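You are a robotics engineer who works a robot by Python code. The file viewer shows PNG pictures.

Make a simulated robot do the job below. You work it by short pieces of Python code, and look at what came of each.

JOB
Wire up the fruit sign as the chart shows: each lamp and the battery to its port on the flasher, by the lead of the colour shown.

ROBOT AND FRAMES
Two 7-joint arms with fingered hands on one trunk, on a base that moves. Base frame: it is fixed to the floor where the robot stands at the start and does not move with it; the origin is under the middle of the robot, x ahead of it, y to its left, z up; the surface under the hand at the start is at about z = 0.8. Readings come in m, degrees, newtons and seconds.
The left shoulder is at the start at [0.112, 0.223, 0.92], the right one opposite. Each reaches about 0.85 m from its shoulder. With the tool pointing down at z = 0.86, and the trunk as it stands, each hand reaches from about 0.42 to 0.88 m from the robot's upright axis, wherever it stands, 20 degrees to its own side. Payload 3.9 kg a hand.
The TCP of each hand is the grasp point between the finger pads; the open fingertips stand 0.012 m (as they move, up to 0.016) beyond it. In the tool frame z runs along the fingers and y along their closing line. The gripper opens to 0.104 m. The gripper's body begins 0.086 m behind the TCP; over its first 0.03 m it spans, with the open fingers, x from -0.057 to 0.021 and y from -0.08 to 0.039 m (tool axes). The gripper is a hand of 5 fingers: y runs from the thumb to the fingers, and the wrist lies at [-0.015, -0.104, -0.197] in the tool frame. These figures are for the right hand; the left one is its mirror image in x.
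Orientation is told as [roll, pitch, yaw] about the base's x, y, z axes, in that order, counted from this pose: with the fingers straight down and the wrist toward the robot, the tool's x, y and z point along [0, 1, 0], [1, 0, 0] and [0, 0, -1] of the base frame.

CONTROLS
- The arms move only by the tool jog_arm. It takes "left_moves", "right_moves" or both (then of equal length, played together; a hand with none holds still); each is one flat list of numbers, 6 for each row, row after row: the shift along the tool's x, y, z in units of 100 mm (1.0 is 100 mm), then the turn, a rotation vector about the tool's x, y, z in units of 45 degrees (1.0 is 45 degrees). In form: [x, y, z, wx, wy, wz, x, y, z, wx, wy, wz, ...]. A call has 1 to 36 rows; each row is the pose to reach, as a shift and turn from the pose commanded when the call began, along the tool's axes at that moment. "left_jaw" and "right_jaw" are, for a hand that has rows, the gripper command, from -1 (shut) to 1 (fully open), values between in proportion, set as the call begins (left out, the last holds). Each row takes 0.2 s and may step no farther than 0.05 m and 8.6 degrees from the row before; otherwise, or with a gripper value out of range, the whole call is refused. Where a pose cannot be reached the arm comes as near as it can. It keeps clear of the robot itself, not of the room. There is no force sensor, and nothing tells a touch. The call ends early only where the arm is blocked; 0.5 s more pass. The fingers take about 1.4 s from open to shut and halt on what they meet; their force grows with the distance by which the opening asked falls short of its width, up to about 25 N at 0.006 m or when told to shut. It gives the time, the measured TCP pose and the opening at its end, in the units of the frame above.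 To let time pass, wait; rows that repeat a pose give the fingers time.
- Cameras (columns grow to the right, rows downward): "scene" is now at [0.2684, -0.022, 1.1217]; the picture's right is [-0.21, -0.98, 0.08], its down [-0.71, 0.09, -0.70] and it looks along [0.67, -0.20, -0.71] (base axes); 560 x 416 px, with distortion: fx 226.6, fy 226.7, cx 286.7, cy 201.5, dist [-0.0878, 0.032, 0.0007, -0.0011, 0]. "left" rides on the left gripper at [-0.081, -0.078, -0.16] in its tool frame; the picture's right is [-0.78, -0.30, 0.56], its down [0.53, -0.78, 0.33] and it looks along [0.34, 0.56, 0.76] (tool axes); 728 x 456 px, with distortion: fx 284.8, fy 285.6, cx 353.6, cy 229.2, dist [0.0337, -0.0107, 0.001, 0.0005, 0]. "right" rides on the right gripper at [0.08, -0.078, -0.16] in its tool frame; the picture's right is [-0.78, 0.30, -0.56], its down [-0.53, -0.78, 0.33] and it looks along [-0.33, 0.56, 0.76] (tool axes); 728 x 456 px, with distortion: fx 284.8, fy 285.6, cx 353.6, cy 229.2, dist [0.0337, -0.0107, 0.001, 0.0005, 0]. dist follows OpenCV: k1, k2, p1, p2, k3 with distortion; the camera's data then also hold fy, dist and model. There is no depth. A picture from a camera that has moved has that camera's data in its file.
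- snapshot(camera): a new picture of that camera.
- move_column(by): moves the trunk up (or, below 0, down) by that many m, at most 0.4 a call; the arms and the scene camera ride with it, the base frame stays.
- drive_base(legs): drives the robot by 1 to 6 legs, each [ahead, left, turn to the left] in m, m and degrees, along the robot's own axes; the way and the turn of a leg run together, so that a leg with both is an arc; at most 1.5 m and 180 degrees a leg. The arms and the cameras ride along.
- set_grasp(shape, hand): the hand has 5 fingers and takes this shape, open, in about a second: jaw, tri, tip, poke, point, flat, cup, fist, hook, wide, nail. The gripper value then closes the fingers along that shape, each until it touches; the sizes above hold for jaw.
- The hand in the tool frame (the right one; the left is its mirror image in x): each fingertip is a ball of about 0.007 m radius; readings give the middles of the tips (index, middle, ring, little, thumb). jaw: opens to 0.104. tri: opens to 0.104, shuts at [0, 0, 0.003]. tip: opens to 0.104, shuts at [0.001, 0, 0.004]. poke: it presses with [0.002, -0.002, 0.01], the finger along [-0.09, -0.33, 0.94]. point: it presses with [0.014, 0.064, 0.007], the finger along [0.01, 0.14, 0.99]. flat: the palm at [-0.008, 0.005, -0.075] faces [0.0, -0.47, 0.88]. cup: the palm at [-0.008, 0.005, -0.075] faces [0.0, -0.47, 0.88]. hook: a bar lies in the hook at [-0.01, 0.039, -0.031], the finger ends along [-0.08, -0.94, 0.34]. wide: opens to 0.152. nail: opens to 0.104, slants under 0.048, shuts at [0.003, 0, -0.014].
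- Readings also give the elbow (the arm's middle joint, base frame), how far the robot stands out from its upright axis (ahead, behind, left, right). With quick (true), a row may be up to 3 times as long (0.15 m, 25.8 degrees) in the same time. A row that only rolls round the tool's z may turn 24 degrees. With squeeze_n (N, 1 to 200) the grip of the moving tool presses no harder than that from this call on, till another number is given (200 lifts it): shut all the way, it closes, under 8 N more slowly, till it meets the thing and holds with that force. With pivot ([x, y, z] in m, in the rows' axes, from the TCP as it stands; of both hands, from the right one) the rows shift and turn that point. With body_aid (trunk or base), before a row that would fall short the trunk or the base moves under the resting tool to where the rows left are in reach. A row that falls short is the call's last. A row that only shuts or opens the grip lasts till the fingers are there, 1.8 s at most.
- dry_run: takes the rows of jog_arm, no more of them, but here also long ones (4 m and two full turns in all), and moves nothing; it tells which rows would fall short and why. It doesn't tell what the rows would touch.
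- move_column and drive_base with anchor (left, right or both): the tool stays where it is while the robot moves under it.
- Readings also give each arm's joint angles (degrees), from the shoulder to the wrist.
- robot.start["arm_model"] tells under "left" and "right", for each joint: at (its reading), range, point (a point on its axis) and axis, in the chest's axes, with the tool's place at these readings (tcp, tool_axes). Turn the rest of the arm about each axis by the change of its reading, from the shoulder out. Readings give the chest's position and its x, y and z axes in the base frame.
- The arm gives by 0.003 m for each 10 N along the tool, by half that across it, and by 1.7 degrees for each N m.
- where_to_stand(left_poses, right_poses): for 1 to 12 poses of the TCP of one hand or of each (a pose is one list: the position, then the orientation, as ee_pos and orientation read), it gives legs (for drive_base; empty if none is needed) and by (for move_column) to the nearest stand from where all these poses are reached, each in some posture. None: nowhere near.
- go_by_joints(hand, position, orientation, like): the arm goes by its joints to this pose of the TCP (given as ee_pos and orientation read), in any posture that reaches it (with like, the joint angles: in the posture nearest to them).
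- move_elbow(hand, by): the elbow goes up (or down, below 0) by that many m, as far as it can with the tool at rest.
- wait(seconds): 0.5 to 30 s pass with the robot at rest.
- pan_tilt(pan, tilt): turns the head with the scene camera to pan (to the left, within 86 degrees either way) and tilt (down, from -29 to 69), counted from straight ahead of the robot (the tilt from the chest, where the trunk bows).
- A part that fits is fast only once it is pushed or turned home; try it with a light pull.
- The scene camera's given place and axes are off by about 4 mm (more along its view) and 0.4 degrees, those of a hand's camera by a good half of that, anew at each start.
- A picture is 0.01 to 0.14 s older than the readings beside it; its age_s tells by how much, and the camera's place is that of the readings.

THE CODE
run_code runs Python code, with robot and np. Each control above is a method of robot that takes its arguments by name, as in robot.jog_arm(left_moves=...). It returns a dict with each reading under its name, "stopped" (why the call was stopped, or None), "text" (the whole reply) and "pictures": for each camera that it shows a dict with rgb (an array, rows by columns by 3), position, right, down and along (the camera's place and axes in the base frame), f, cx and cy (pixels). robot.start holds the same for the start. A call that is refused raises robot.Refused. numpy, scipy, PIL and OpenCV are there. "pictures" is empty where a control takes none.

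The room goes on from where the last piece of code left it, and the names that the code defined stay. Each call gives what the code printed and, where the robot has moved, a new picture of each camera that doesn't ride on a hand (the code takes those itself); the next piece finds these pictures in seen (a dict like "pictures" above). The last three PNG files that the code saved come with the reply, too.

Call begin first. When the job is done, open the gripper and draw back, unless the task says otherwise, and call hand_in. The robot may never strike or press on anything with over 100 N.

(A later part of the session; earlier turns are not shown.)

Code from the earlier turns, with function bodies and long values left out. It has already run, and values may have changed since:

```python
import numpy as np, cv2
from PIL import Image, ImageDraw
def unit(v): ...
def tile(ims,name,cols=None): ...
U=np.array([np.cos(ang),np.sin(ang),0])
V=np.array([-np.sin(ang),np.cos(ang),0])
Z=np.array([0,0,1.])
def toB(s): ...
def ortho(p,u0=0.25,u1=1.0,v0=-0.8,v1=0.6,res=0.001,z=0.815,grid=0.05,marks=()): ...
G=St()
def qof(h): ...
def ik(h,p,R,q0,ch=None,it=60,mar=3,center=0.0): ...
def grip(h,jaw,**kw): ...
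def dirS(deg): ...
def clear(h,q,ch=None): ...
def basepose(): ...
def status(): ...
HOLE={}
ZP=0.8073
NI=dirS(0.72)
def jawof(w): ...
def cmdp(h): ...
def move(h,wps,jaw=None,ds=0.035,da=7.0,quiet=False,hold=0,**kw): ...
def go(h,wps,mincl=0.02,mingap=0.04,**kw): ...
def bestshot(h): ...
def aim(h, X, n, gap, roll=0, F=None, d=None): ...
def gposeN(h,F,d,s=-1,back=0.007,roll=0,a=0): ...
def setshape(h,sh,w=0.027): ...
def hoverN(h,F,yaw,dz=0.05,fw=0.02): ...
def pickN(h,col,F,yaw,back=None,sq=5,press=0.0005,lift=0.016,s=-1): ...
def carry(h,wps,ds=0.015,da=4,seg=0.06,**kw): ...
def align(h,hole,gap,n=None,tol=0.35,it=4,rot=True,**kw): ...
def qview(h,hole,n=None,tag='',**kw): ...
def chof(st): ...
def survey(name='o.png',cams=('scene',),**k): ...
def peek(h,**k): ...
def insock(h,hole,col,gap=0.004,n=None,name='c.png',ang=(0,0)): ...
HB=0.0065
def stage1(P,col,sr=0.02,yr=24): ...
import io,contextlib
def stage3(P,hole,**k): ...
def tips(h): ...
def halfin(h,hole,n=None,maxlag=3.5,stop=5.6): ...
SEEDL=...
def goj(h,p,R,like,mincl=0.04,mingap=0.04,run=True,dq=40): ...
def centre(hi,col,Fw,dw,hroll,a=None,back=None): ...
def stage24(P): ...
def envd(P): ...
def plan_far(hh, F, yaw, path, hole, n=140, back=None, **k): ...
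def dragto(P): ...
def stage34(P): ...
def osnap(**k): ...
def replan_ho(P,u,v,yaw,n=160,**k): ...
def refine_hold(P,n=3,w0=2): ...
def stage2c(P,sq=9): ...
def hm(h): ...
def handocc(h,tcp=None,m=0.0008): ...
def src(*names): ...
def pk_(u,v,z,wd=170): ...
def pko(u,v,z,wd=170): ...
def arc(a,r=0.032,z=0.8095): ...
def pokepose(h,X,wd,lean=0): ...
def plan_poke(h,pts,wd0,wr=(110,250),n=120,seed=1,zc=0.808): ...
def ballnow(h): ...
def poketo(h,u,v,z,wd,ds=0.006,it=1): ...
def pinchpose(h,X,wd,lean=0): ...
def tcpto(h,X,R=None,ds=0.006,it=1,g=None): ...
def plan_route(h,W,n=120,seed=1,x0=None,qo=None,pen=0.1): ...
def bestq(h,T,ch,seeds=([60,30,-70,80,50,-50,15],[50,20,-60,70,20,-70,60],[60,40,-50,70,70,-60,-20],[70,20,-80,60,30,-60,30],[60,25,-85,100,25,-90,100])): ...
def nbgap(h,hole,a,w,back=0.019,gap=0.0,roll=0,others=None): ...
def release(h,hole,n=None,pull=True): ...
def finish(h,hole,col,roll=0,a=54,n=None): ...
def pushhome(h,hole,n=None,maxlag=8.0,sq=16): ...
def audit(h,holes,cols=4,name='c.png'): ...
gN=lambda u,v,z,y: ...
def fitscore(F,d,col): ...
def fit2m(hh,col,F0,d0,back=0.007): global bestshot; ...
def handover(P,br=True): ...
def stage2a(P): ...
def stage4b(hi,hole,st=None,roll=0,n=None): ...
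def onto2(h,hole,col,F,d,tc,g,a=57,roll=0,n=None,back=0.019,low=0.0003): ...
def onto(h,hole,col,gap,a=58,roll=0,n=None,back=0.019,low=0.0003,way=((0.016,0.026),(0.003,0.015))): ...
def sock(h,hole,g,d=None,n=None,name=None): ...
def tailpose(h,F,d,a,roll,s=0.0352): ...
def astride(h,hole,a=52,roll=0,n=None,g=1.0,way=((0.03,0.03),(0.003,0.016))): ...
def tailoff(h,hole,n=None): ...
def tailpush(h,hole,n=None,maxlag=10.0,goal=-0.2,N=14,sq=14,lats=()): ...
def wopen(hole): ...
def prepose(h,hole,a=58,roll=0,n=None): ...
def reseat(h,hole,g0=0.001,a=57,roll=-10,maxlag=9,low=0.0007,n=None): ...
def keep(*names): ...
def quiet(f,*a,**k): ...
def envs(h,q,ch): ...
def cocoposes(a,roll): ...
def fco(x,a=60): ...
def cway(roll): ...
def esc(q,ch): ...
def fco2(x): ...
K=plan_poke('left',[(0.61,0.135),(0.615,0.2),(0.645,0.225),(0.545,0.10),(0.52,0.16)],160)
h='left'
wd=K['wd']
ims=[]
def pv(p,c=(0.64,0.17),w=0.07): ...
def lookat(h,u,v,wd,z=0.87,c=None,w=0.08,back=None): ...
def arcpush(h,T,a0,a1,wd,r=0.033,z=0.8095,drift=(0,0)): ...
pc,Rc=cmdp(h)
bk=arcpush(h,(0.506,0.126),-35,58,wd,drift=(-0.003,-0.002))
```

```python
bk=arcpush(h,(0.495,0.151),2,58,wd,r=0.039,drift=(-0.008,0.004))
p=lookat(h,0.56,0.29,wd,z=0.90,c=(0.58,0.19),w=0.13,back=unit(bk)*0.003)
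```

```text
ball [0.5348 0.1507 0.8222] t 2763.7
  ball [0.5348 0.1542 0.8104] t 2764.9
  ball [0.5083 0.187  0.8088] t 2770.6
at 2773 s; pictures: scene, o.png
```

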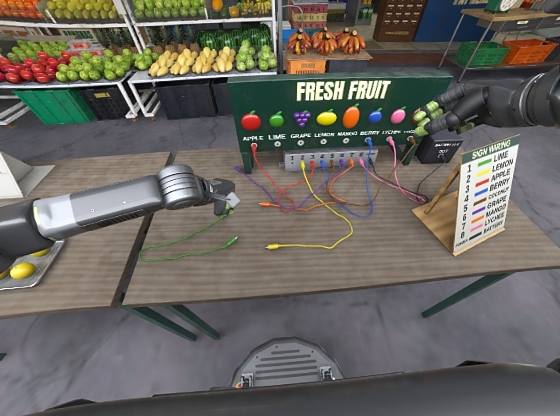

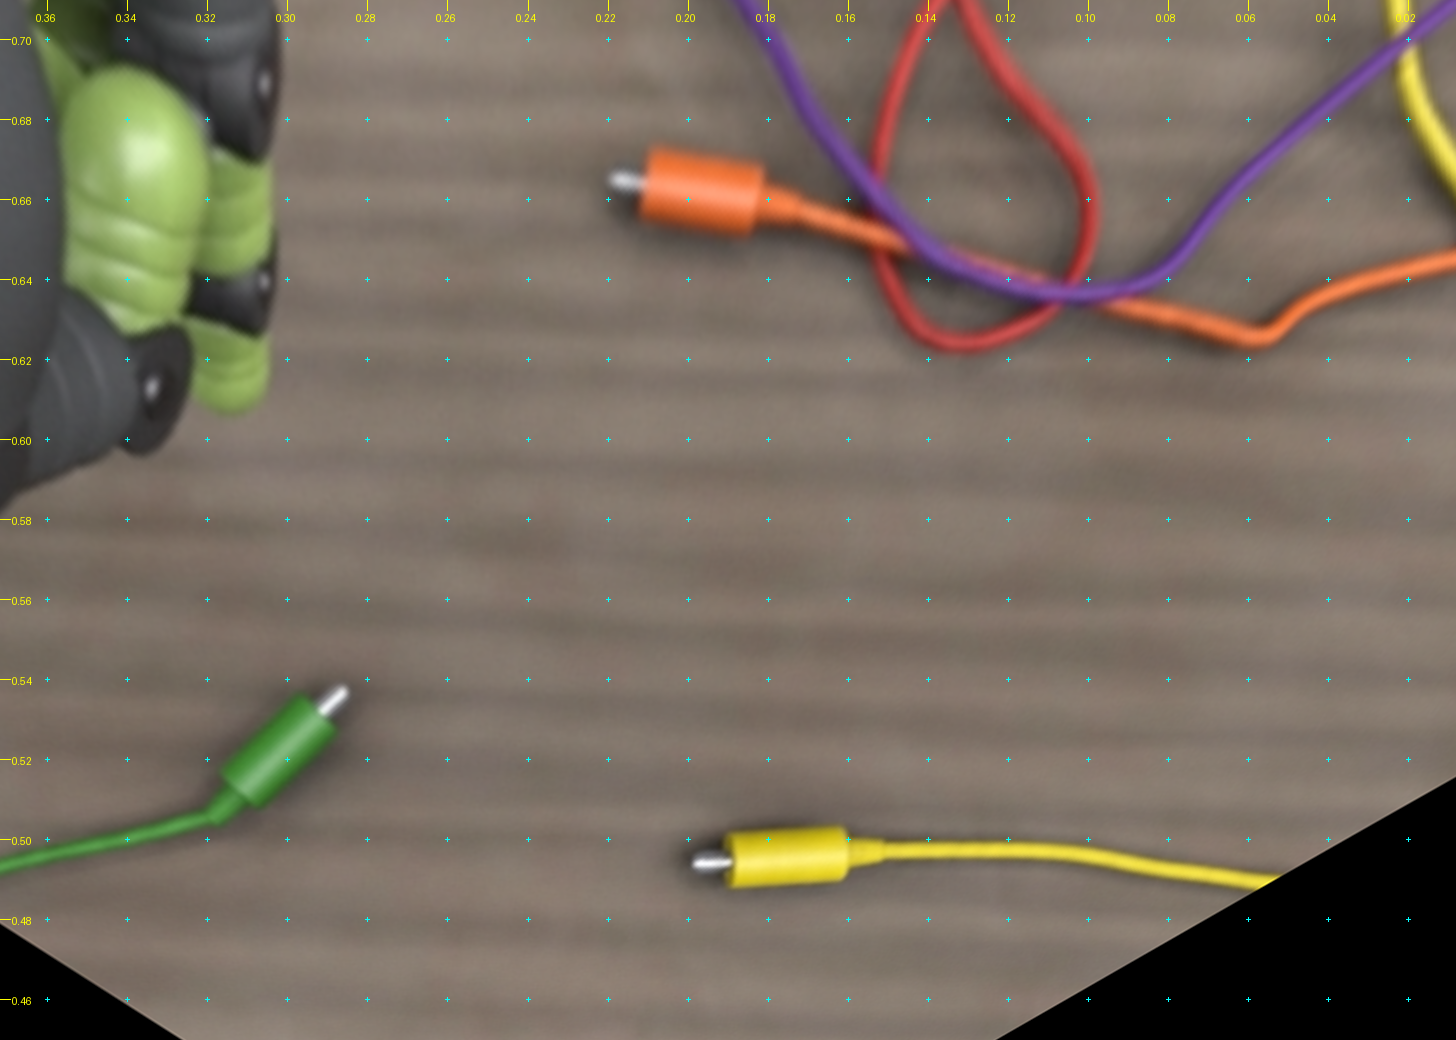

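```python
pc,Rc=cmdp(h); go(h,(pc+Z*0.05,Rc),quiet=True); setshape('left','nail',0.026)
Fo=toB([0.664,0.211,ZP])
P=plan_far('left',Fo,80,[(0.57,0.19,0.85,85),(0.56,0.11,0.89,64)],'mango',seeds=SEEDL+[[0.04,0.166,-1,0.56,0.10,0.89,62,22],[0.07,0.2,-1,0.56,0.11,0.89,62,22],[0.07,0.16,0,0.56,0.11,0.89,62,22]],wyaw=0.012)
```

```text
handover stand [0.082 0.158 0.3  ] at [0.56  0.11  0.885] yaw 64 hroll 20 score 0.95
     left [ 64.  16. -85.  95.  32. -67.  58.] (0.109, 'palm-table')
     left [ 60.  15. -87.  90.  27. -62.  58.] (0.059, 'palm-table')
     left [ 64.  16. -85.  94.  31. -66.  58.] (0.099, 'palm-table')
     left [ 72.   9. -82.  81.  57. -79.  45.] (0.13, 'palm-table')
     right [ -3.  41. -40. 123. -67. -34. 133.] (0.091, 'flange-table')
     right [  5.  30. -43. 110. -69. -32. 133.] (0.054, 'wrist-table')
carry: stand [0.082 0.158 0.3  ] roll 0 mid [0.627 0.012 0.937] 48 score 1.16
     right [ 21.  43. -37. 118.  -2. -53. 123.] (0.151, 'palm-table')
     right [ 21.  43. -37. 118.  -2. -53. 123.] (0.151, 'palm-table')
     right [ 37.  18. -32.  91. -29. -84. 136.] (0.104, 'elbow-table')
     right [ 48.  11. -33.  65. -30. -71. 141.] (0.071, 'palm-sign')
pick stand [0.082 0.158 0.3  ] score 0.9 [ 64.  20. -83.  75.  33. -56.  58.]
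    go [ 67.  21. -82.  80.  36. -61.  57.] 1.88 (0.113, 'palm-sign') [0.39 0.48 1.07]
    go [ 63.  24. -84. 100.  26. -77.  75.] 2.54 (0.201, 'palm-sign') [0.37 0.5  1.05]
    go [ 72.   9. -82.  81.  57. -79.  45.] 2.11 (0.182, 'palm-sign') [0.41 0.41 1.09]
at 2778 s; pictures: scene
```

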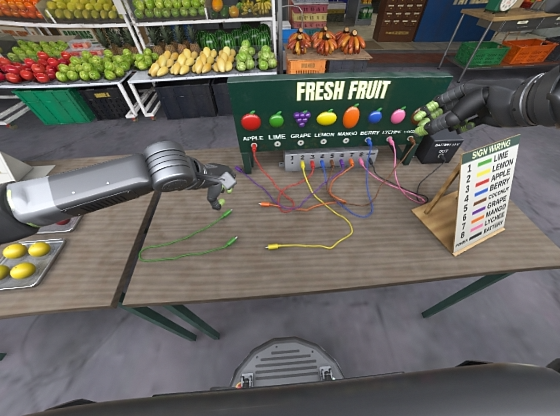

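```python
stage1(P,'orange',0.012,16)
pickN('left','orange',P['F'],P['yaw'],sq=7,lift=0.012)
carry('left',[gposeN('left',toB([0.62,0.215,0.822]),dirS(88),-1,HB),gposeN('left',toB([0.57,0.20,0.83]),dirS(95),-1,HB)],seg=0.06,mingap=0.03)
p=bestshot('left'); ortho(p,u0=0.5,u1=0.84,v0=-0.15,v1=0.28,res=0.0004,z=0.805).save('o.png'); keep('pick.png','o.png')
```

```text
reach left [ 78.  25. -90.  83.  48. -61.  58.] ((0.0952, 'sign'), 0.248, 37) elbow off 0.031
    at [0.668 0.223 0.906] [ 78.  25. -89.  84.  48. -62.  58.] t 2780.8
left at [0.6683 0.2241 0.844 ] err [ 1.  -3.1  0.2] 0.2 q [ 73.  24. -92.  79.  43. -56.  60.] open 0.0263 t 2781.8
orange coarse 0.78 F [0.6619 0.213  0.8073] yaw 79.7 n 56 res 0.05
  near: F [0.6632 0.2113 0.8073] 80.3 res 0.1 n 54 off [-1.5  3.5 -0.7]
  closed: heights -0.4 -0.5 open 0.0085 back 3.3 res 0.04 n 37
  inhand dx [-0.3 -0.3 -0.1] rot [1.1 2.1] n 44 res 0.04 open 0.0084
  carry check {'q': array([ 65.1908,  22.0943, -92.5443,  95.6647,  27.1353, -77.1412,  88.5699]), 'err': np.float64(0.0), 'mar': 38, 'cl': (0.072, 'palm-table'), 'gap': 0.246}
  inhand dx [-0.3 -0.3 -0.1] rot [0.6 1.8] n 44 res 0.04 open 0.0084
  inhand dx [-0.3 -0.2  0.1] rot [0.3 0.5] n 44 res 0.07 open 0.0084
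  t 2792.3 [ 65.  22. -92.  96.  27. -78.  88.]
at 2792 s; pictures: scene, pick.png, o.png
```

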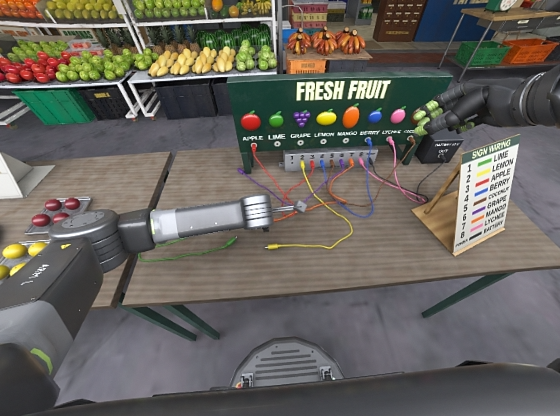

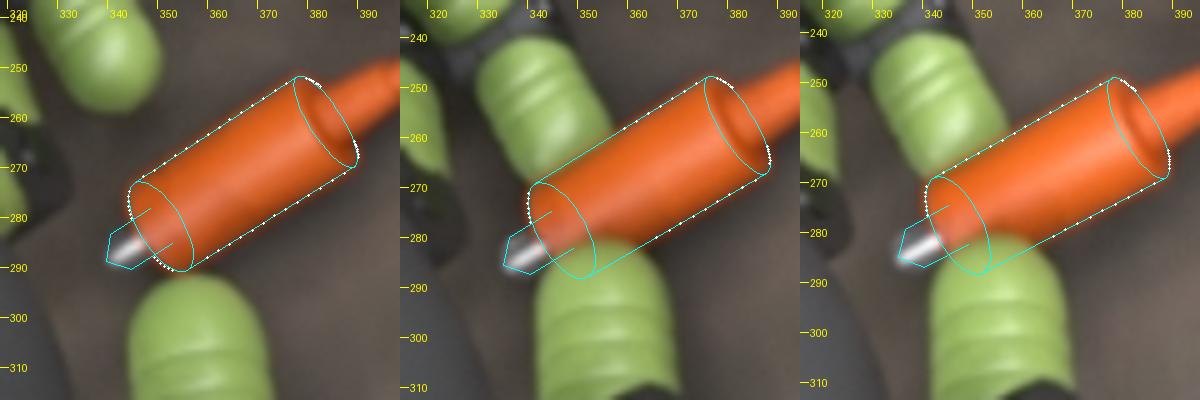

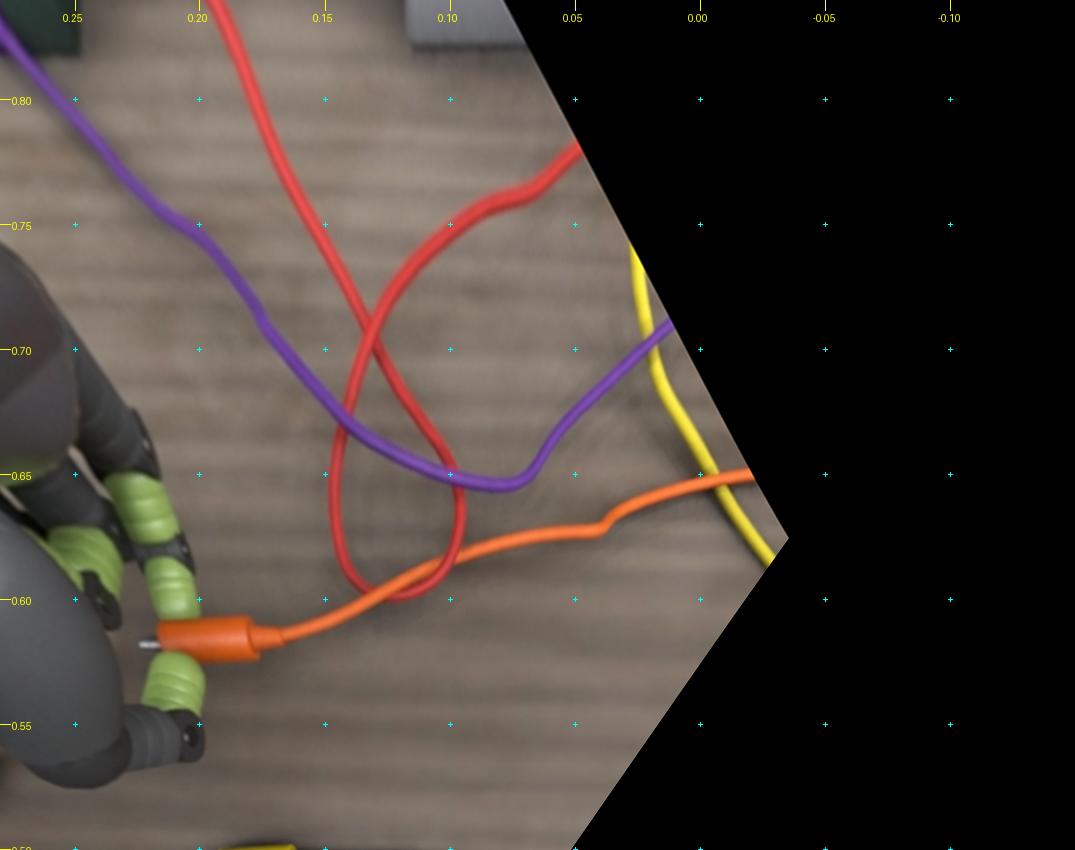

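```python
carry('left',[P['legs'][-1][1]],seg=0.06,mingap=0.03)
P['st']=P['st2']; handover(P); keep('c.png'); Image.fromarray(bestshot('left')['rgb']).save('l.png'); status()
```

```text
carry check {'q': array([ 75.0713,   8.7763, -88.1254,  78.43  ,  62.5414, -74.1483,  45.818 ]), 'err': np.float64(0.0001), 'mar': 32, 'cl': (0.097, 'palm-table'), 'gap': 0.15}
  inhand dx [-0.1 -0.2  0.3] rot [-0.3 -0.4] n 44 res 0.06 open 0.0084
  inhand dx [-0.3 -0.5  0.5] rot [-2.1 -1.6] n 44 res 0.04 open 0.0072
  t 2796.1 [ 75.   9. -88.  79.  62. -75.  46.]
  inhand dx [-0.3 -0.5  0.5] rot [-3.6 -0.9] n 44 res 0.05 open 0.0072
  bring gap 30.0
  no straight way; by joints
  goj right [  0.  43. -41. 128. -54. -38. 123.] 0.0 {'cl': (0.111, 'palm-easel'), 'tip': 0.123, 'gap': 0.023, 'self': np.float64(0.098)}
right gbj [0.5016 0.0494 0.9583] [  9.  49. -52. 129. -56. -46. 131.] t 2799.9
  starts [([34.9, 22.9], np.float64(0.8)), ([35.0, 22.9], np.float64(1.0)), ([35.1, 22.9], np.float64(1.2)), ([34.7, 22.8], np.float64(0.6))]
  fit2m F [0.5582 0.1059 0.8878] yaw 66.4 pitch 1.2 [35.1, 22.9]
  gap 27.5
   near back 43.5 up -16.6 y 0.2 a 56.5 yaw -0.2 idx [ 8.7 19.9  4.3] mid [-8.4 19.4  3.9] th [  0.3 -21.1   2.8] t 2802.1
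  gap 7.4
  spread of estimates [0.3 0.1 0.5]
   fine back 18.0 up 1.4 y 0.9 a 55.9 yaw -0.2 idx [ 8.7 19.9  4.3] mid [-8.4 19.4  3.9] th [  0.3 -21.1   2.8] t 2804.1
   fine back 19.4 up -1.0 y 1.1 a 56.1 yaw 0.0 idx [ 8.7 19.9  4.3] mid [-8.4 19.4  3.9] th [  0.3 -21.1   2.8] t 2804.7
base [0.082 0.158 0.3  ] chest z 1.2079 gap -0.044
  left [0.5558 0.1062 0.8748] [ 75.   8. -88.  79.  62. -75.  46.] (0.134, 'palm-table') open 0.0071
  right [0.547  0.0854 0.8884] [ 12.  37. -53. 109. -70. -37. 143.] (0.053, 'wrist-table') open 0.0263
at 2805 s; pictures: scene, c.png, l.png
```

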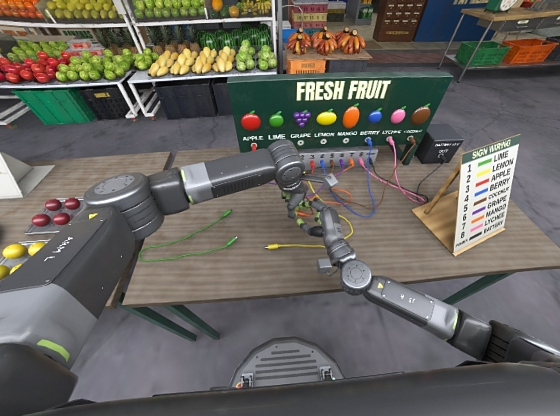

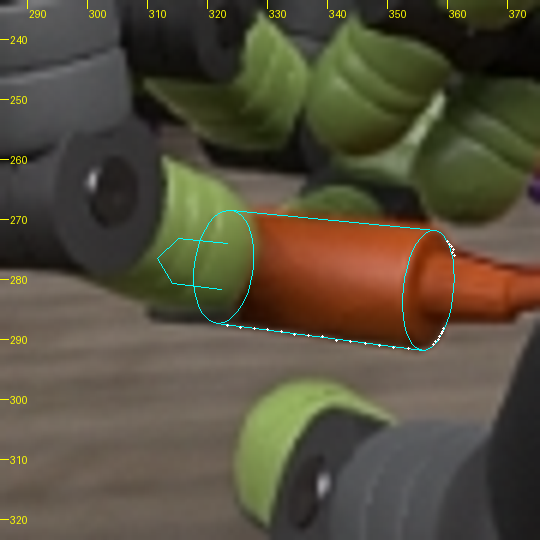

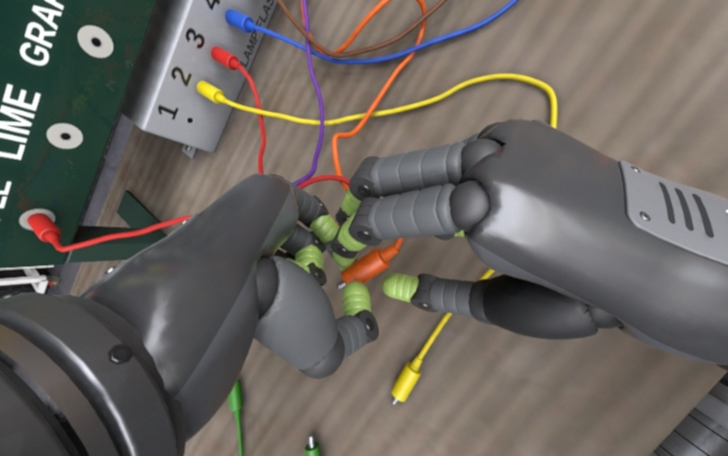

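```python
stage2c(P); C=stage3(P,'mango',zmin=0.90,rr=(-10,10)); peek('right').save('r.png'); keep('r.png'); print(G.held['right']['a'])
```

```text
closed idx [ 8.9 10.5  4.2] mid [-8.4 10.1  4.5] th [ -0.1 -11.6   2.7] t 2806.5
   free back 20.1 up -0.5 y 1.1 a 58.9 yaw 0.5 idx [8.9 9.6 4.3] mid [-9.3  9.1  4.5] th [ -0.1 -11.6   2.7] t 2809.8
   free back 19.8 up -0.1 y 1.0 a 60.0 yaw 0.4 idx [9.  8.5 2.5] mid [-9.3  9.1  4.5] th [ -0.1 -11.6   2.7] t 2810.5
  inhand dx [-0.3 -0.  -0.1] rot [ 0.9 -0.6] n 37 res 0.07 open 0.0061
   more back 20.1 up -0.4 y 1.1 a 60.0 yaw 0.4 idx [9.  8.5 2.5] mid [-9.3  9.1  4.5] th [ -0.1 -11.6   2.7] t 2811.2
   more back 20.1 up -0.4 y 1.1 a 60.0 yaw 0.5 idx [9.  8.5 2.5] mid [-9.3  9.1  4.5] th [ -0.1 -11.6   2.7] t 2811.8
  inhand dx [-0.4 -0.1 -0.1] rot [ 1.3 -0.7] n 37 res 0.09 open 0.0061
  reach left [ 87.  83. -57. 131.  77. -70.  96.] ((0.1645, 'sign'), 0.181, 13) elbow off 0.021
    at [0.499 0.432 1.196] [ 86.  84. -56. 131.  77. -69.  95.] t 2817.6
  inhand dx [-0.2 -0.1 -0.1] rot [ 0.2 -0.8] n 37 res 0.08 open 0.0062
carry: stand [0.082 0.158 0.3  ] roll 0 mid [0.61  0.024 0.924] 70 score 0.92
     right [ 44.  60. -66. 110.   8. -22. 130.] (0.137, 'fore-easel')
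     right [ 44.  60. -66. 110.   8. -22. 130.] (0.137, 'fore-easel')
     right [ 46.  28. -50.  91. -18. -89. 149.] (0.139, 'elbow-table')
     right [ 54.  19. -51.  65. -18. -75. 152.] (0.071, 'palm-sign')
  inhand dx [-0.2 -0.1 -0.1] rot [ 0.1 -0.8] n 37 res 0.08 open 0.0062
59.733626363728206
at 2818 s; pictures: scene, r.png
```

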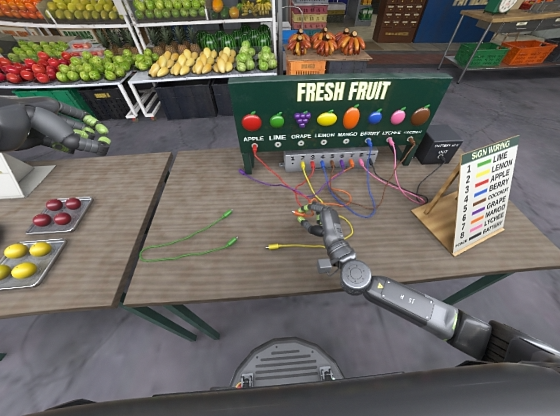

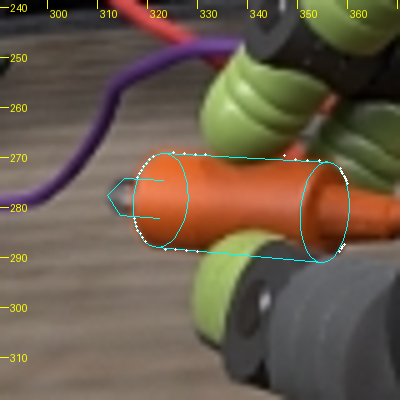

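```python
carry('right',[aim('right',toB([0.62,0.04,0.92]),dirS(40),0,0),aim('right',toB([0.70,-0.06,0.945]),dirS(10),0,0)],seg=0.07)
survey(u0=0.42,u1=0.92,v0=-0.3,v1=0.4,res=0.0006); keep('o.png')
```

```text
carry check {'q': array([ 29.3249,  22.4171, -37.0905, 101.2703, -25.8608, -82.2434, 136.1464]), 'err': np.float64(0.0), 'mar': 28, 'cl': (0.071, 'wrist-table'), 'gap': 0.368}
  inhand dx [-0.2 -0.1  0. ] rot [-0.4 -0.2] n 37 res 0.07 open 0.006
  inhand dx [-0.1 -0.1  0. ] rot [-0.8  1. ] n 36 res 0.05 open 0.006
  inhand dx [0.2 0.  0.1] rot [-2.4  3.5] n 36 res 0.08 open 0.0066
  inhand dx [0.2 0.1 0.1] rot [-3.5  3.6] n 37 res 0.08 open 0.0065
  t 2825.8 [ 30.  23. -38. 102. -26. -82. 136.]
at 2826 s; pictures: scene, o.png
```

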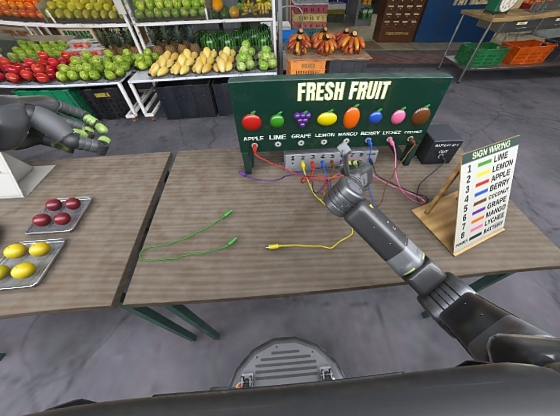

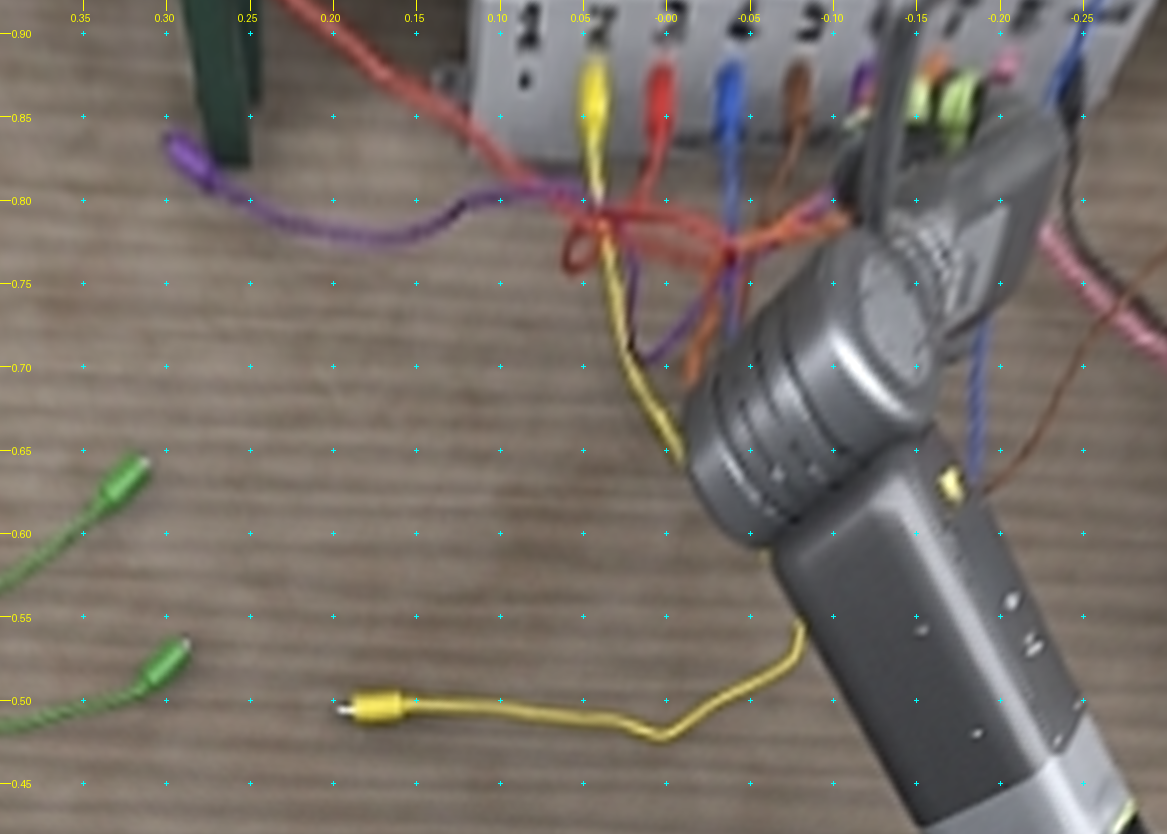

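```python
hv=hoverN('left',toB([0.60,0.22,ZP]),35,dz=0.17)
q,er=ik('left',*hv,np.array([75,25,-85,90,45,-70,30.]),chof(basepose()),it=60,center=0.0,mar=6); print(q.round(0),er,clear('left',q))
goj('left',*hv,q)
p=bestshot('left'); Image.fromarray(p['rgb']).resize((1456,912),Image.LANCZOS).save('l.png'); keep('l.png'); status()
```

```text
[ 78.  35. -76.  92.  78. -58.  -0.] 9.155207753517982e-05 (0.168, 'palm-sign')
  reach left [ 77.  34. -78.  89.  80. -57.  -2.] ((0.1297, 'sign'), 0.184, 14) elbow off 0.003
    at [0.612 0.231 0.963] [ 78.  35. -78.  90.  80. -57.  -2.] t 2829.4
base [0.082 0.158 0.3  ] chest z 1.2075 gap 0.185
  left [0.6123 0.2309 0.9631] [ 78.  35. -78.  90.  80. -57.  -2.] (0.164, 'palm-sign') open 0.0282
  right [ 0.6794 -0.0636  0.9464] [ 30.  23. -38. 102. -25. -83. 137.] (0.115, 'elbow-table') open 0.0076
at 2829 s; pictures: scene, l.png
```

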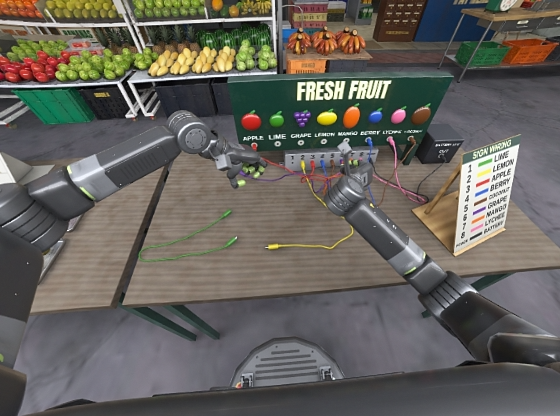

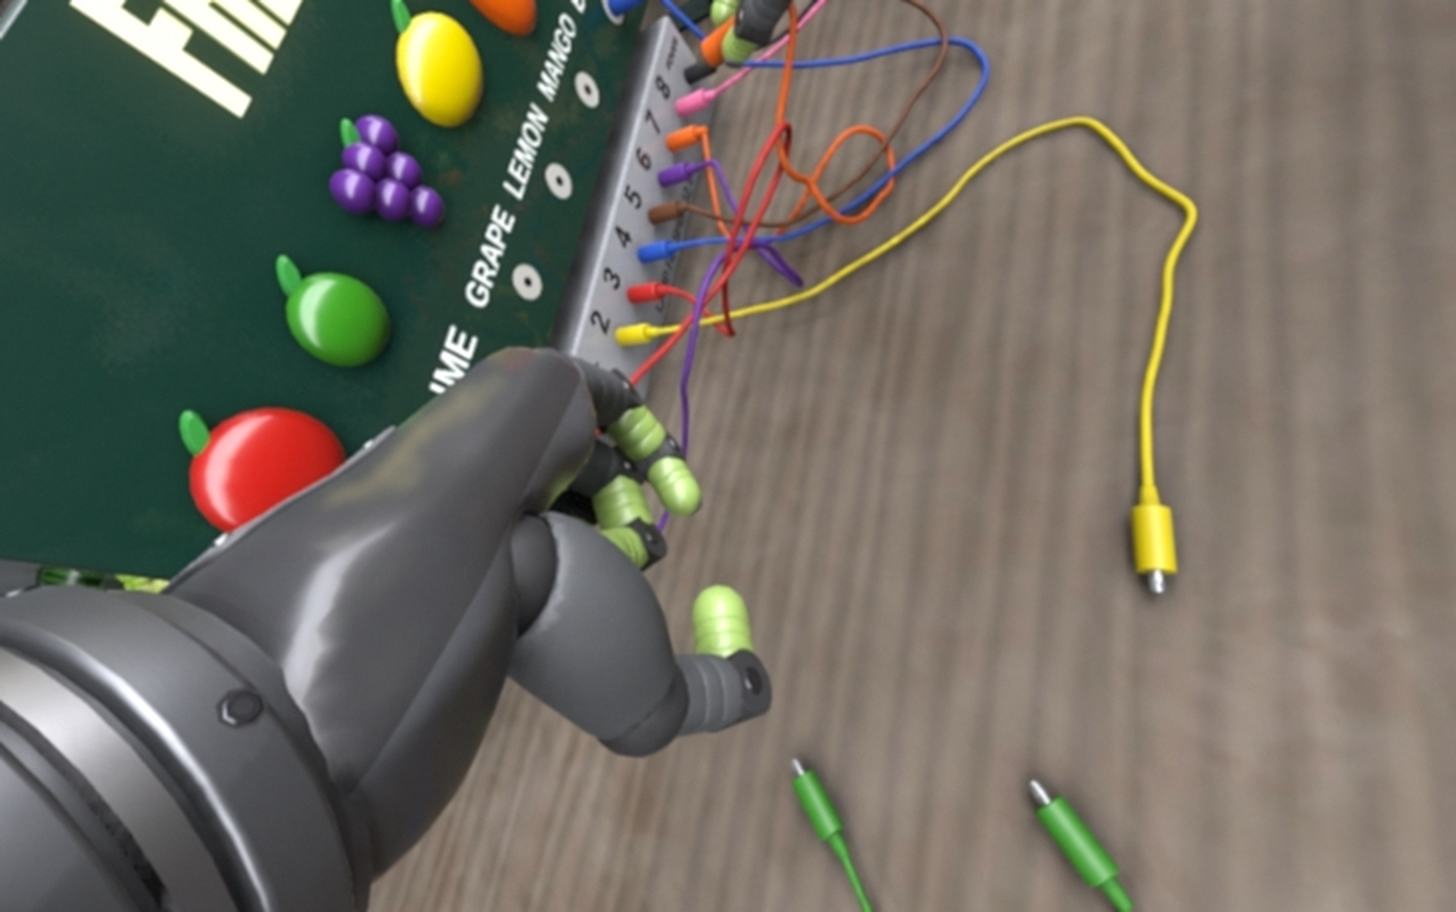

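```python
pc,Rc=cmdp('left'); go('left',(pc-U*0.04+V*0.08+Z*0.05,Rc),quiet=True)
carry('right',[aim('right',HOLE['mango']+Z*0.01,NI,0.07,-4),aim('right',HOLE['mango'],NI,0.028,-4)],seg=0.05)
with contextlib.redirect_stdout(io.StringIO()): align('right','mango',0.019,NI,it=1); e=align('right','mango',0.013,NI,it=3,tol=0.45)
G.sims=[]; qview('right','mango',NI,tag='aligned'); tile([G.sims[-1],Image.fromarray(bestshot('right')['rgb'])],'c.png'); keep('c.png'); print(qof('right').round(0),tips('right'),G.held['right']['a'])
```

```text
  carry check {'q': array([ 41.4563,  17.5951, -38.5593,  73.4078, -31.0269, -69.5323, 143.8956]), 'err': np.float64(0.0), 'mar': 28, 'cl': (0.099, 'palm-sign'), 'gap': 0.237}
  inhand dx [-0.3  0.2  0.1] rot [-5.6  2.5] n 36 res 0.09 open 0.0076
  inhand dx [-0.3  0.1  0.1] rot [-6.5  2.4] n 39 res 0.07 open 0.0076
  inhand dx [-0.3  0.   0.2] rot [-6.5  2.5] n 39 res 0.06 open 0.0074
  t 2836.3 [ 41.  18. -38.  74. -31. -69. 143.]
   aligned gap 12.4 tip [-0.3 -0.3] dir [-0.  -0.1] lag [ 1.9 -0.5 -0.3] slip [0.  0.1 0.2] [-8.7  4.6] holes 5 n 35 open 0.0059
[ 42.  17. -38.  70. -36. -64. 150.] idx [ 8.6 10.5  2.8] mid [-7.2  7.1  2.8] th [ -0.5 -11.2   3.2] t 2838.8 59.733626363728206
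at 2839 s; pictures: scene, c.png
```

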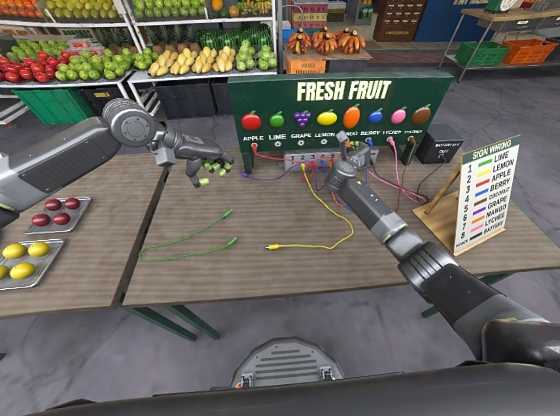

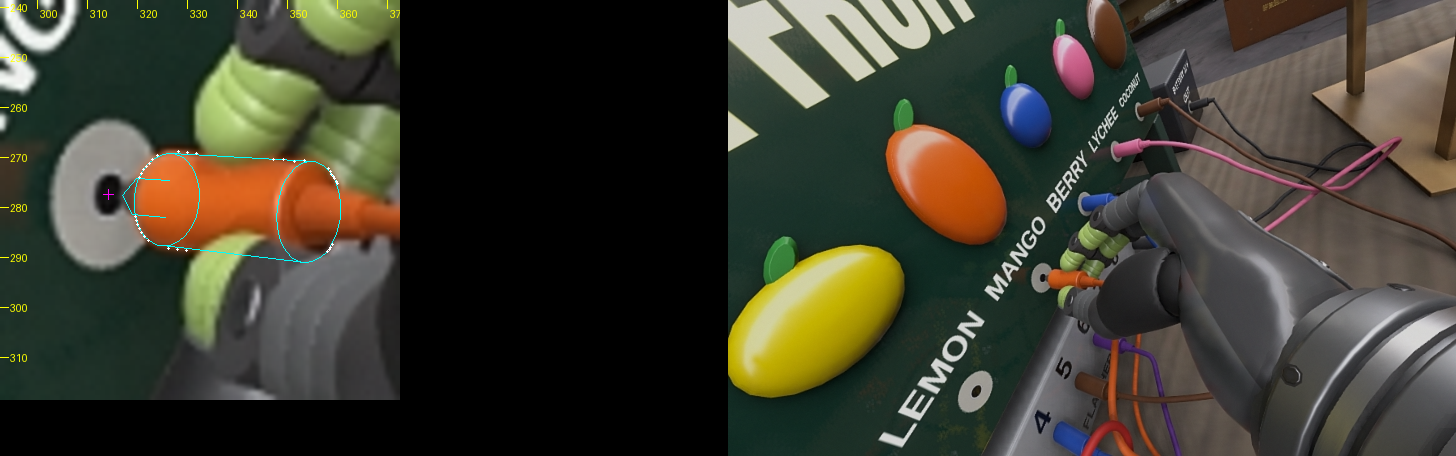

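```python
ok=halfin('right','mango'); print(ok); keep('c.png')
```

```text
start gap 12.4 tip [-0.3 -0.3] dir [ 0.  -0.1] lag [ 1.9 -0.5 -0.3] slip [0.  0.1 0.2] [-8.7  4.6] holes 5 n 35 open 0.0059
   +1.2 gap 12.4 tip [-0.1 -0.2] dir [ 0.1 -0. ] lag [ 0.7 -0.5 -0.4] slip [0.  0.1 0.2] [-8.6  4.6] holes 5 n 35 open 0.0059
   +1.2 gap 10.6 tip [ 0.4 -0. ] dir [ 0.1 -0.4] lag [ 1.2  0.  -0.1] slip [0.  0.1 0.2] [-9.   4.5] holes 5 n 35 open 0.0059
   +1.2 gap 9.6 tip [-0.3 -0.4] dir [-0.1 -0.6] lag [ 1.1 -0.7 -0.4] slip [0.1 0.1 0.1] [-9.2  4.7] holes 5 n 35 open 0.0059
   +1.2 gap 8.2 tip [-1.4 -0.7] dir [-0.9 -1.3] lag [ 0.9 -0.9 -0.6] slip [ 0.4  0.6 -0.1] [-10.    5.4] holes 5 n 36 open 0.0051
   +1.2 gap 7.4 tip [-0.6 -0.8] dir [-0.4 -4.4] lag [0.5 0.1 0.7] slip [ 0.5  1.  -0.3] [-13.1   4.7] holes 5 n 37 open 0.0051
   +1.5 gap 6.6 tip [-0.4 -0.7] dir [-0.4 -3.2] lag [0.3 0.2 0.2] slip [-0.1  1.  -0.3] [-11.7   4.8] holes 5 n 36 open 0.0044
   +1.5 gap 5.9 tip [-0.5 -0.8] dir [-0.6 -2.2] lag [-0.5  0.3 -0.5] slip [-0.1  1.1 -0.3] [-10.8   5. ] holes 5 n 36 open 0.0044
   +1.5 gap 5.2 tip [-0.5 -0.7] dir [-0.4 -3. ] lag [-0.9  0.2  0. ] slip [-0.4  1.  -0.3] [-11.8   4.7] holes 5 n 36 open 0.0044
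True
at 2844 s; pictures: scene, c.png
```

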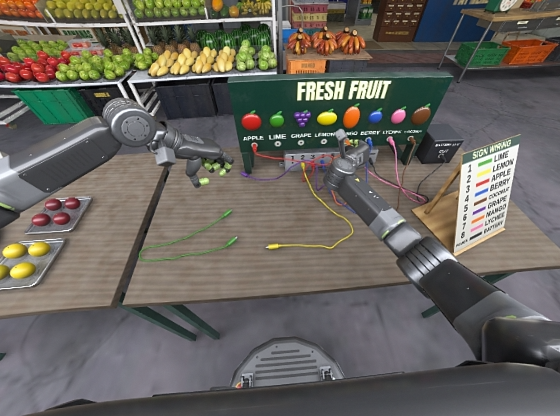

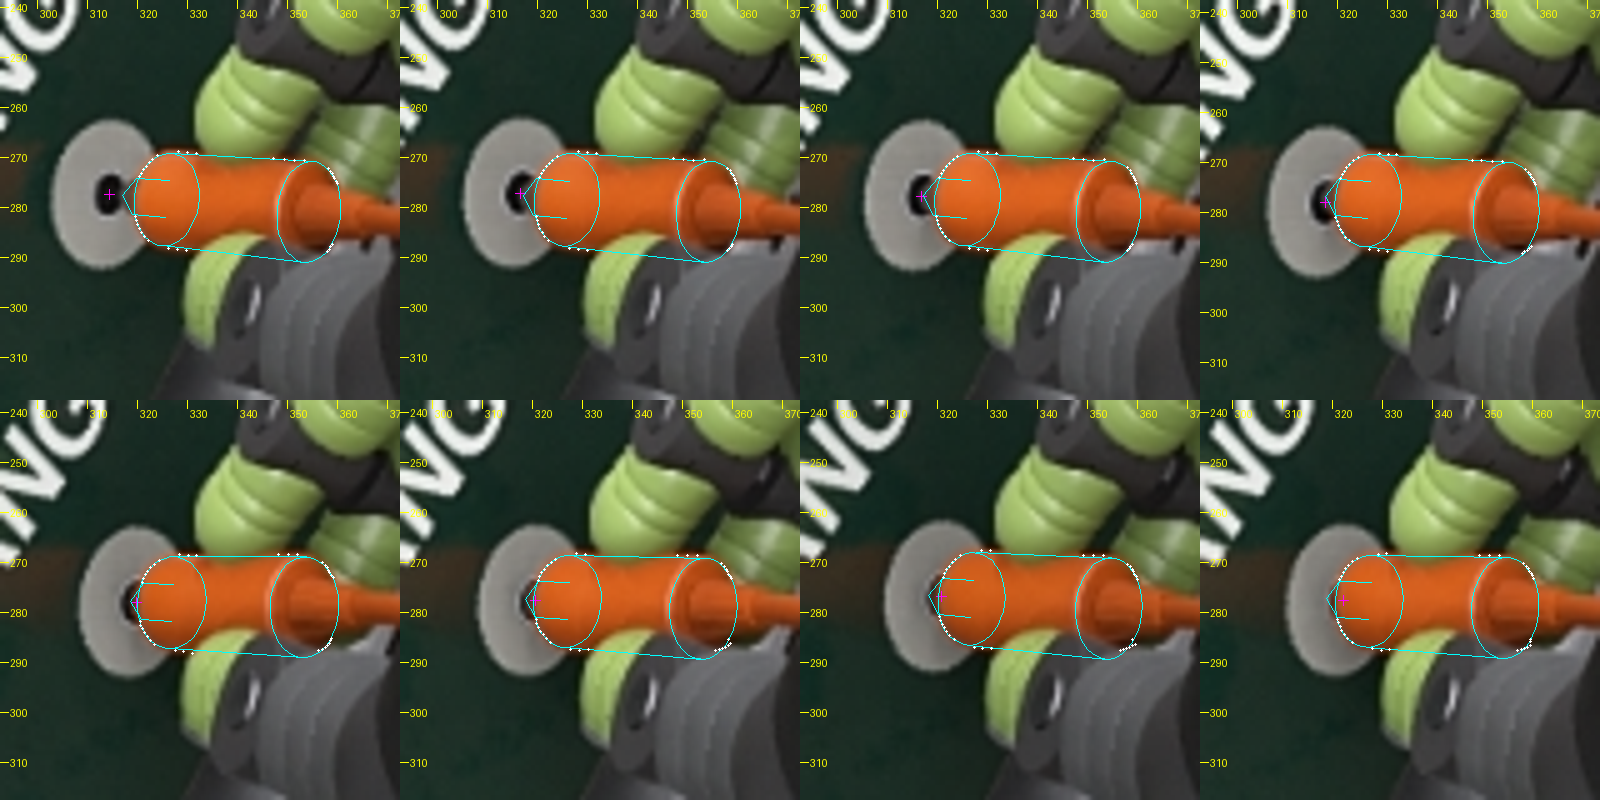

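```python
ok=pushhome('right','mango',maxlag=8); print(ok,tips('right')); keep('c.png')
```

```text
+1.5 gap 4.2 tip [-0.5 -0.5] dir [ 1.3 -3.2] lag [-1.5 -0.5  0.6] slip [-0.4  1.2 -0.4] [-11.8   3. ] holes 5 n 34 open 0.0041
   +1.5 gap 5.6 tip [0.3 2.4] dir [1.  3.5] lag [-2.8 -0.6  1.1] slip [-1.9  0.2  0.1] [-5.1  3.7] holes 5 n 27 open 0.0041
   +1.5 gap 6.3 tip [2.5 3.4] dir [7.4 4.3] lag [-3.8 -0.4  0.5] slip [-2.9  1.3 -0.7] [-3.9 -2.7] holes 5 n 27 open 0.0041
  too much lag, slip or drift
  NOT home
False idx [8.8 9.2 4. ] mid [-8.5  7.   3. ] th [  0.1 -10.3   3.6] t 2846.0
at 2846 s; pictures: scene, c.png
```

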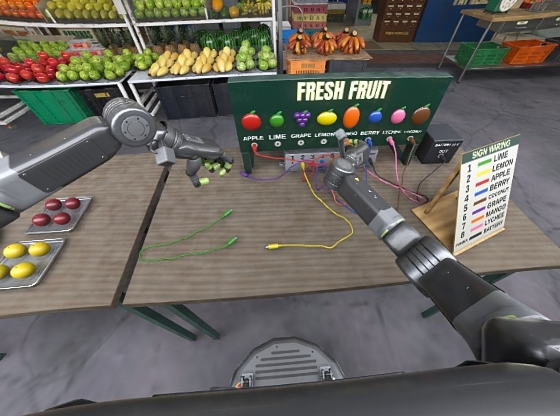

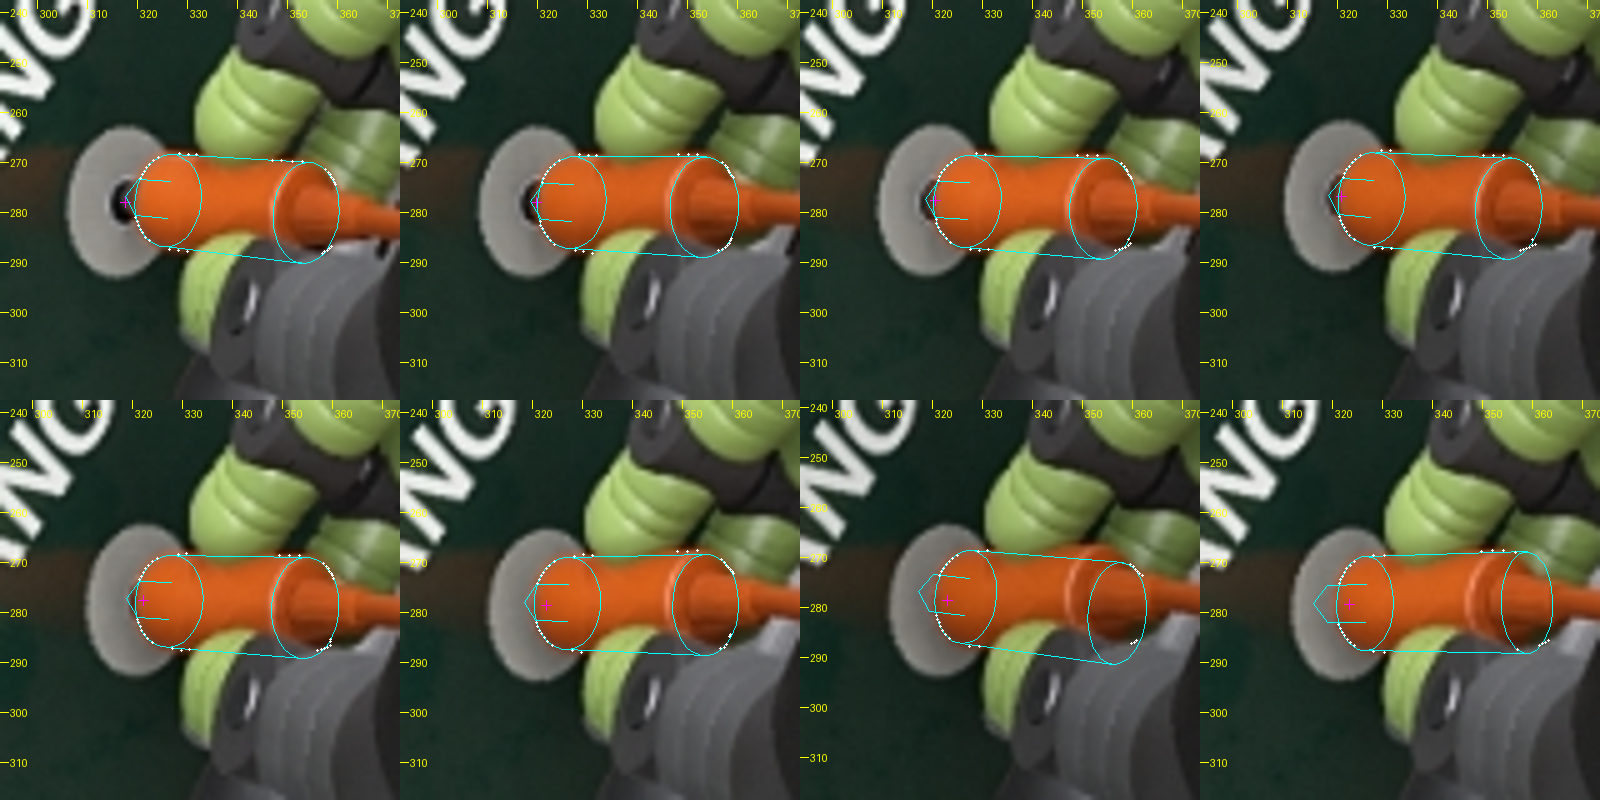

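```python
h='right'; pc,Rc=cmdp(h); move(h,(pc-NI*0.0045,Rc),ds=0.002,quiet=True)
grip(h,jawof(0.025)); G.held.pop(h,None)
F,d,tc,g=insock(h,'mango','orange',0.004,NI,name='s.png'); keep('s.png'); print(tips('right'))
```

```text
in socket mango gap 5.0 tilt(left,up) [-4.2 -3.5] off [0.2 0.1] n 56 res 0.1 holes 5
idx [ 7.9 19.4  3.7] mid [-8.5 20.   4. ] th [ -0.2 -20.6   3.3] t 2848.8
at 2849 s; pictures: scene, s.png
```

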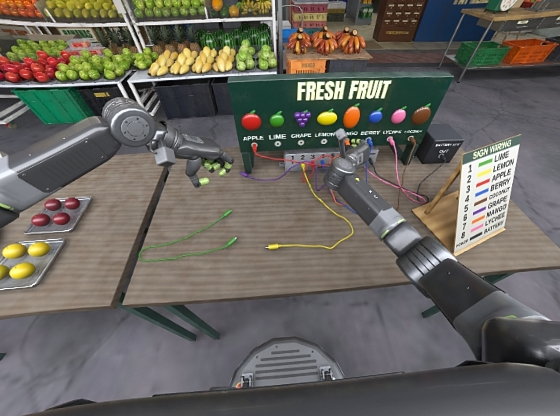

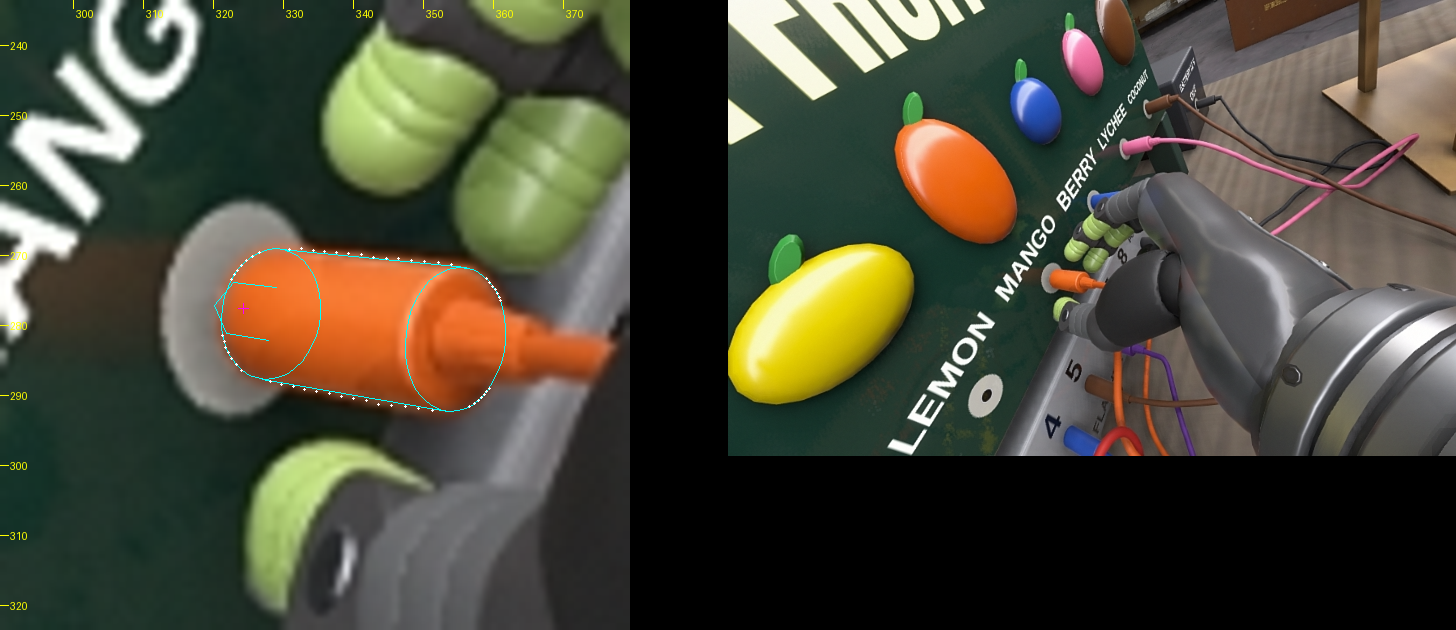

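```python
onto('right','mango','orange',0.005,a=58,roll=-6,low=0.0003,way=())
ok=pushhome('right','mango',maxlag=9); print(ok,tips('right')); keep('c.png')
```

```text
in socket mango gap 5.0 tilt(left,up) [-4.1 -3.5] off [0.2 0.1] n 56 res 0.12 holes 5
  closed idx [8.5 8.7 5.4] mid [-9.4  7.   4.2] th [  0.2 -14.4   3.5] t 2852.5
  in socket mango gap 4.6 tilt(left,up) [-2.2  0.8] off [ 0.3 -0.2] n 32 res 0.07 holes 3
  a 56 open 0.0073
   start gap 4.4 tip [ 0.  -0.6] dir [-2.3 -0.3] lag [ 1.  -0.3 -0.2] slip [ 0.2 -0.  -0. ] [-1.1  0. ] holes 3 n 40 open 0.0073
   +1.5 gap 4.5 tip [-0.1 -0.6] dir [-1.3 -0.9] lag [-0.3 -0.2 -0.2] slip [-0.   0.4 -0.3] [-1.6 -1. ] holes 3 n 36 open 0.0061
   +1.5 gap 4.6 tip [-0.2 -0.6] dir [-1.6 -2.5] lag [-1.2  0.   0.6] slip [-0.8  0.5 -0.3] [-3.2 -1. ] holes 2 n 36 open 0.0045
   +1.5 gap 4.2 tip [-0.  -0.4] dir [ 0.7 -2.2] lag [-1.7 -0.9  1. ] slip [-1.3  0.4 -0.3] [-2.7 -3.1] holes 3 n 37 open 0.0047
   +1.5 gap 3.8 tip [ 0.1 -0.4] dir [ 0.4 -2.5] lag [-2.5 -0.6  1.2] slip [-1.7  0.5 -0.3] [-2.9 -3. ] holes 3 n 37 open 0.0048
   +1.5 gap 3.8 tip [ 0.2 -0.2] dir [ 0.3 -2. ] lag [-3.9 -0.4  1.4] slip [-1.8  0.6 -0.4] [-2.4 -3. ] holes 3 n 37 open 0.0048
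   +1.5 gap 3.1 tip [ 0.2 -0.1] dir [ 0.8 -1.3] lag [-4.4 -0.6  1.5] slip [-2.1  0.6 -0.4] [-1.8 -3.4] holes 2 n 37 open 0.0048
   +1.5 gap -3.3 tip [-0.3  0.2] dir [ 1.7 -1.8] lag [ 0.5 -2.4  2.8] slip [-2.1 -0.4  0.3] [-2.5 -4. ] holes 2 n 31 open 0.0052
   +1.5 gap -2.4 tip [0.1 1.9] dir [ 1.2 -0.8] lag [-1.2 -2.3  4.4] slip [-2.8 -0.8  0.5] [-1.6 -3.3] holes 1 n 24 open 0.0
   +1.5 gap -2.5 tip [-0.2  0.7] dir [-2.6 -5. ] lag [-0.6 -1.   5.3] slip [-4.7 -0.8  0.8] [-6.2  0.2] holes 2 n 29 open 0.0011
  too much lag, slip or drift
  home
True idx [8.2 1.7 3.6] mid [-12.9   6.3   4.2] th [ 9.1 -5.6  1. ] t 2861.1
at 2861 s; pictures: scene, c.png
```

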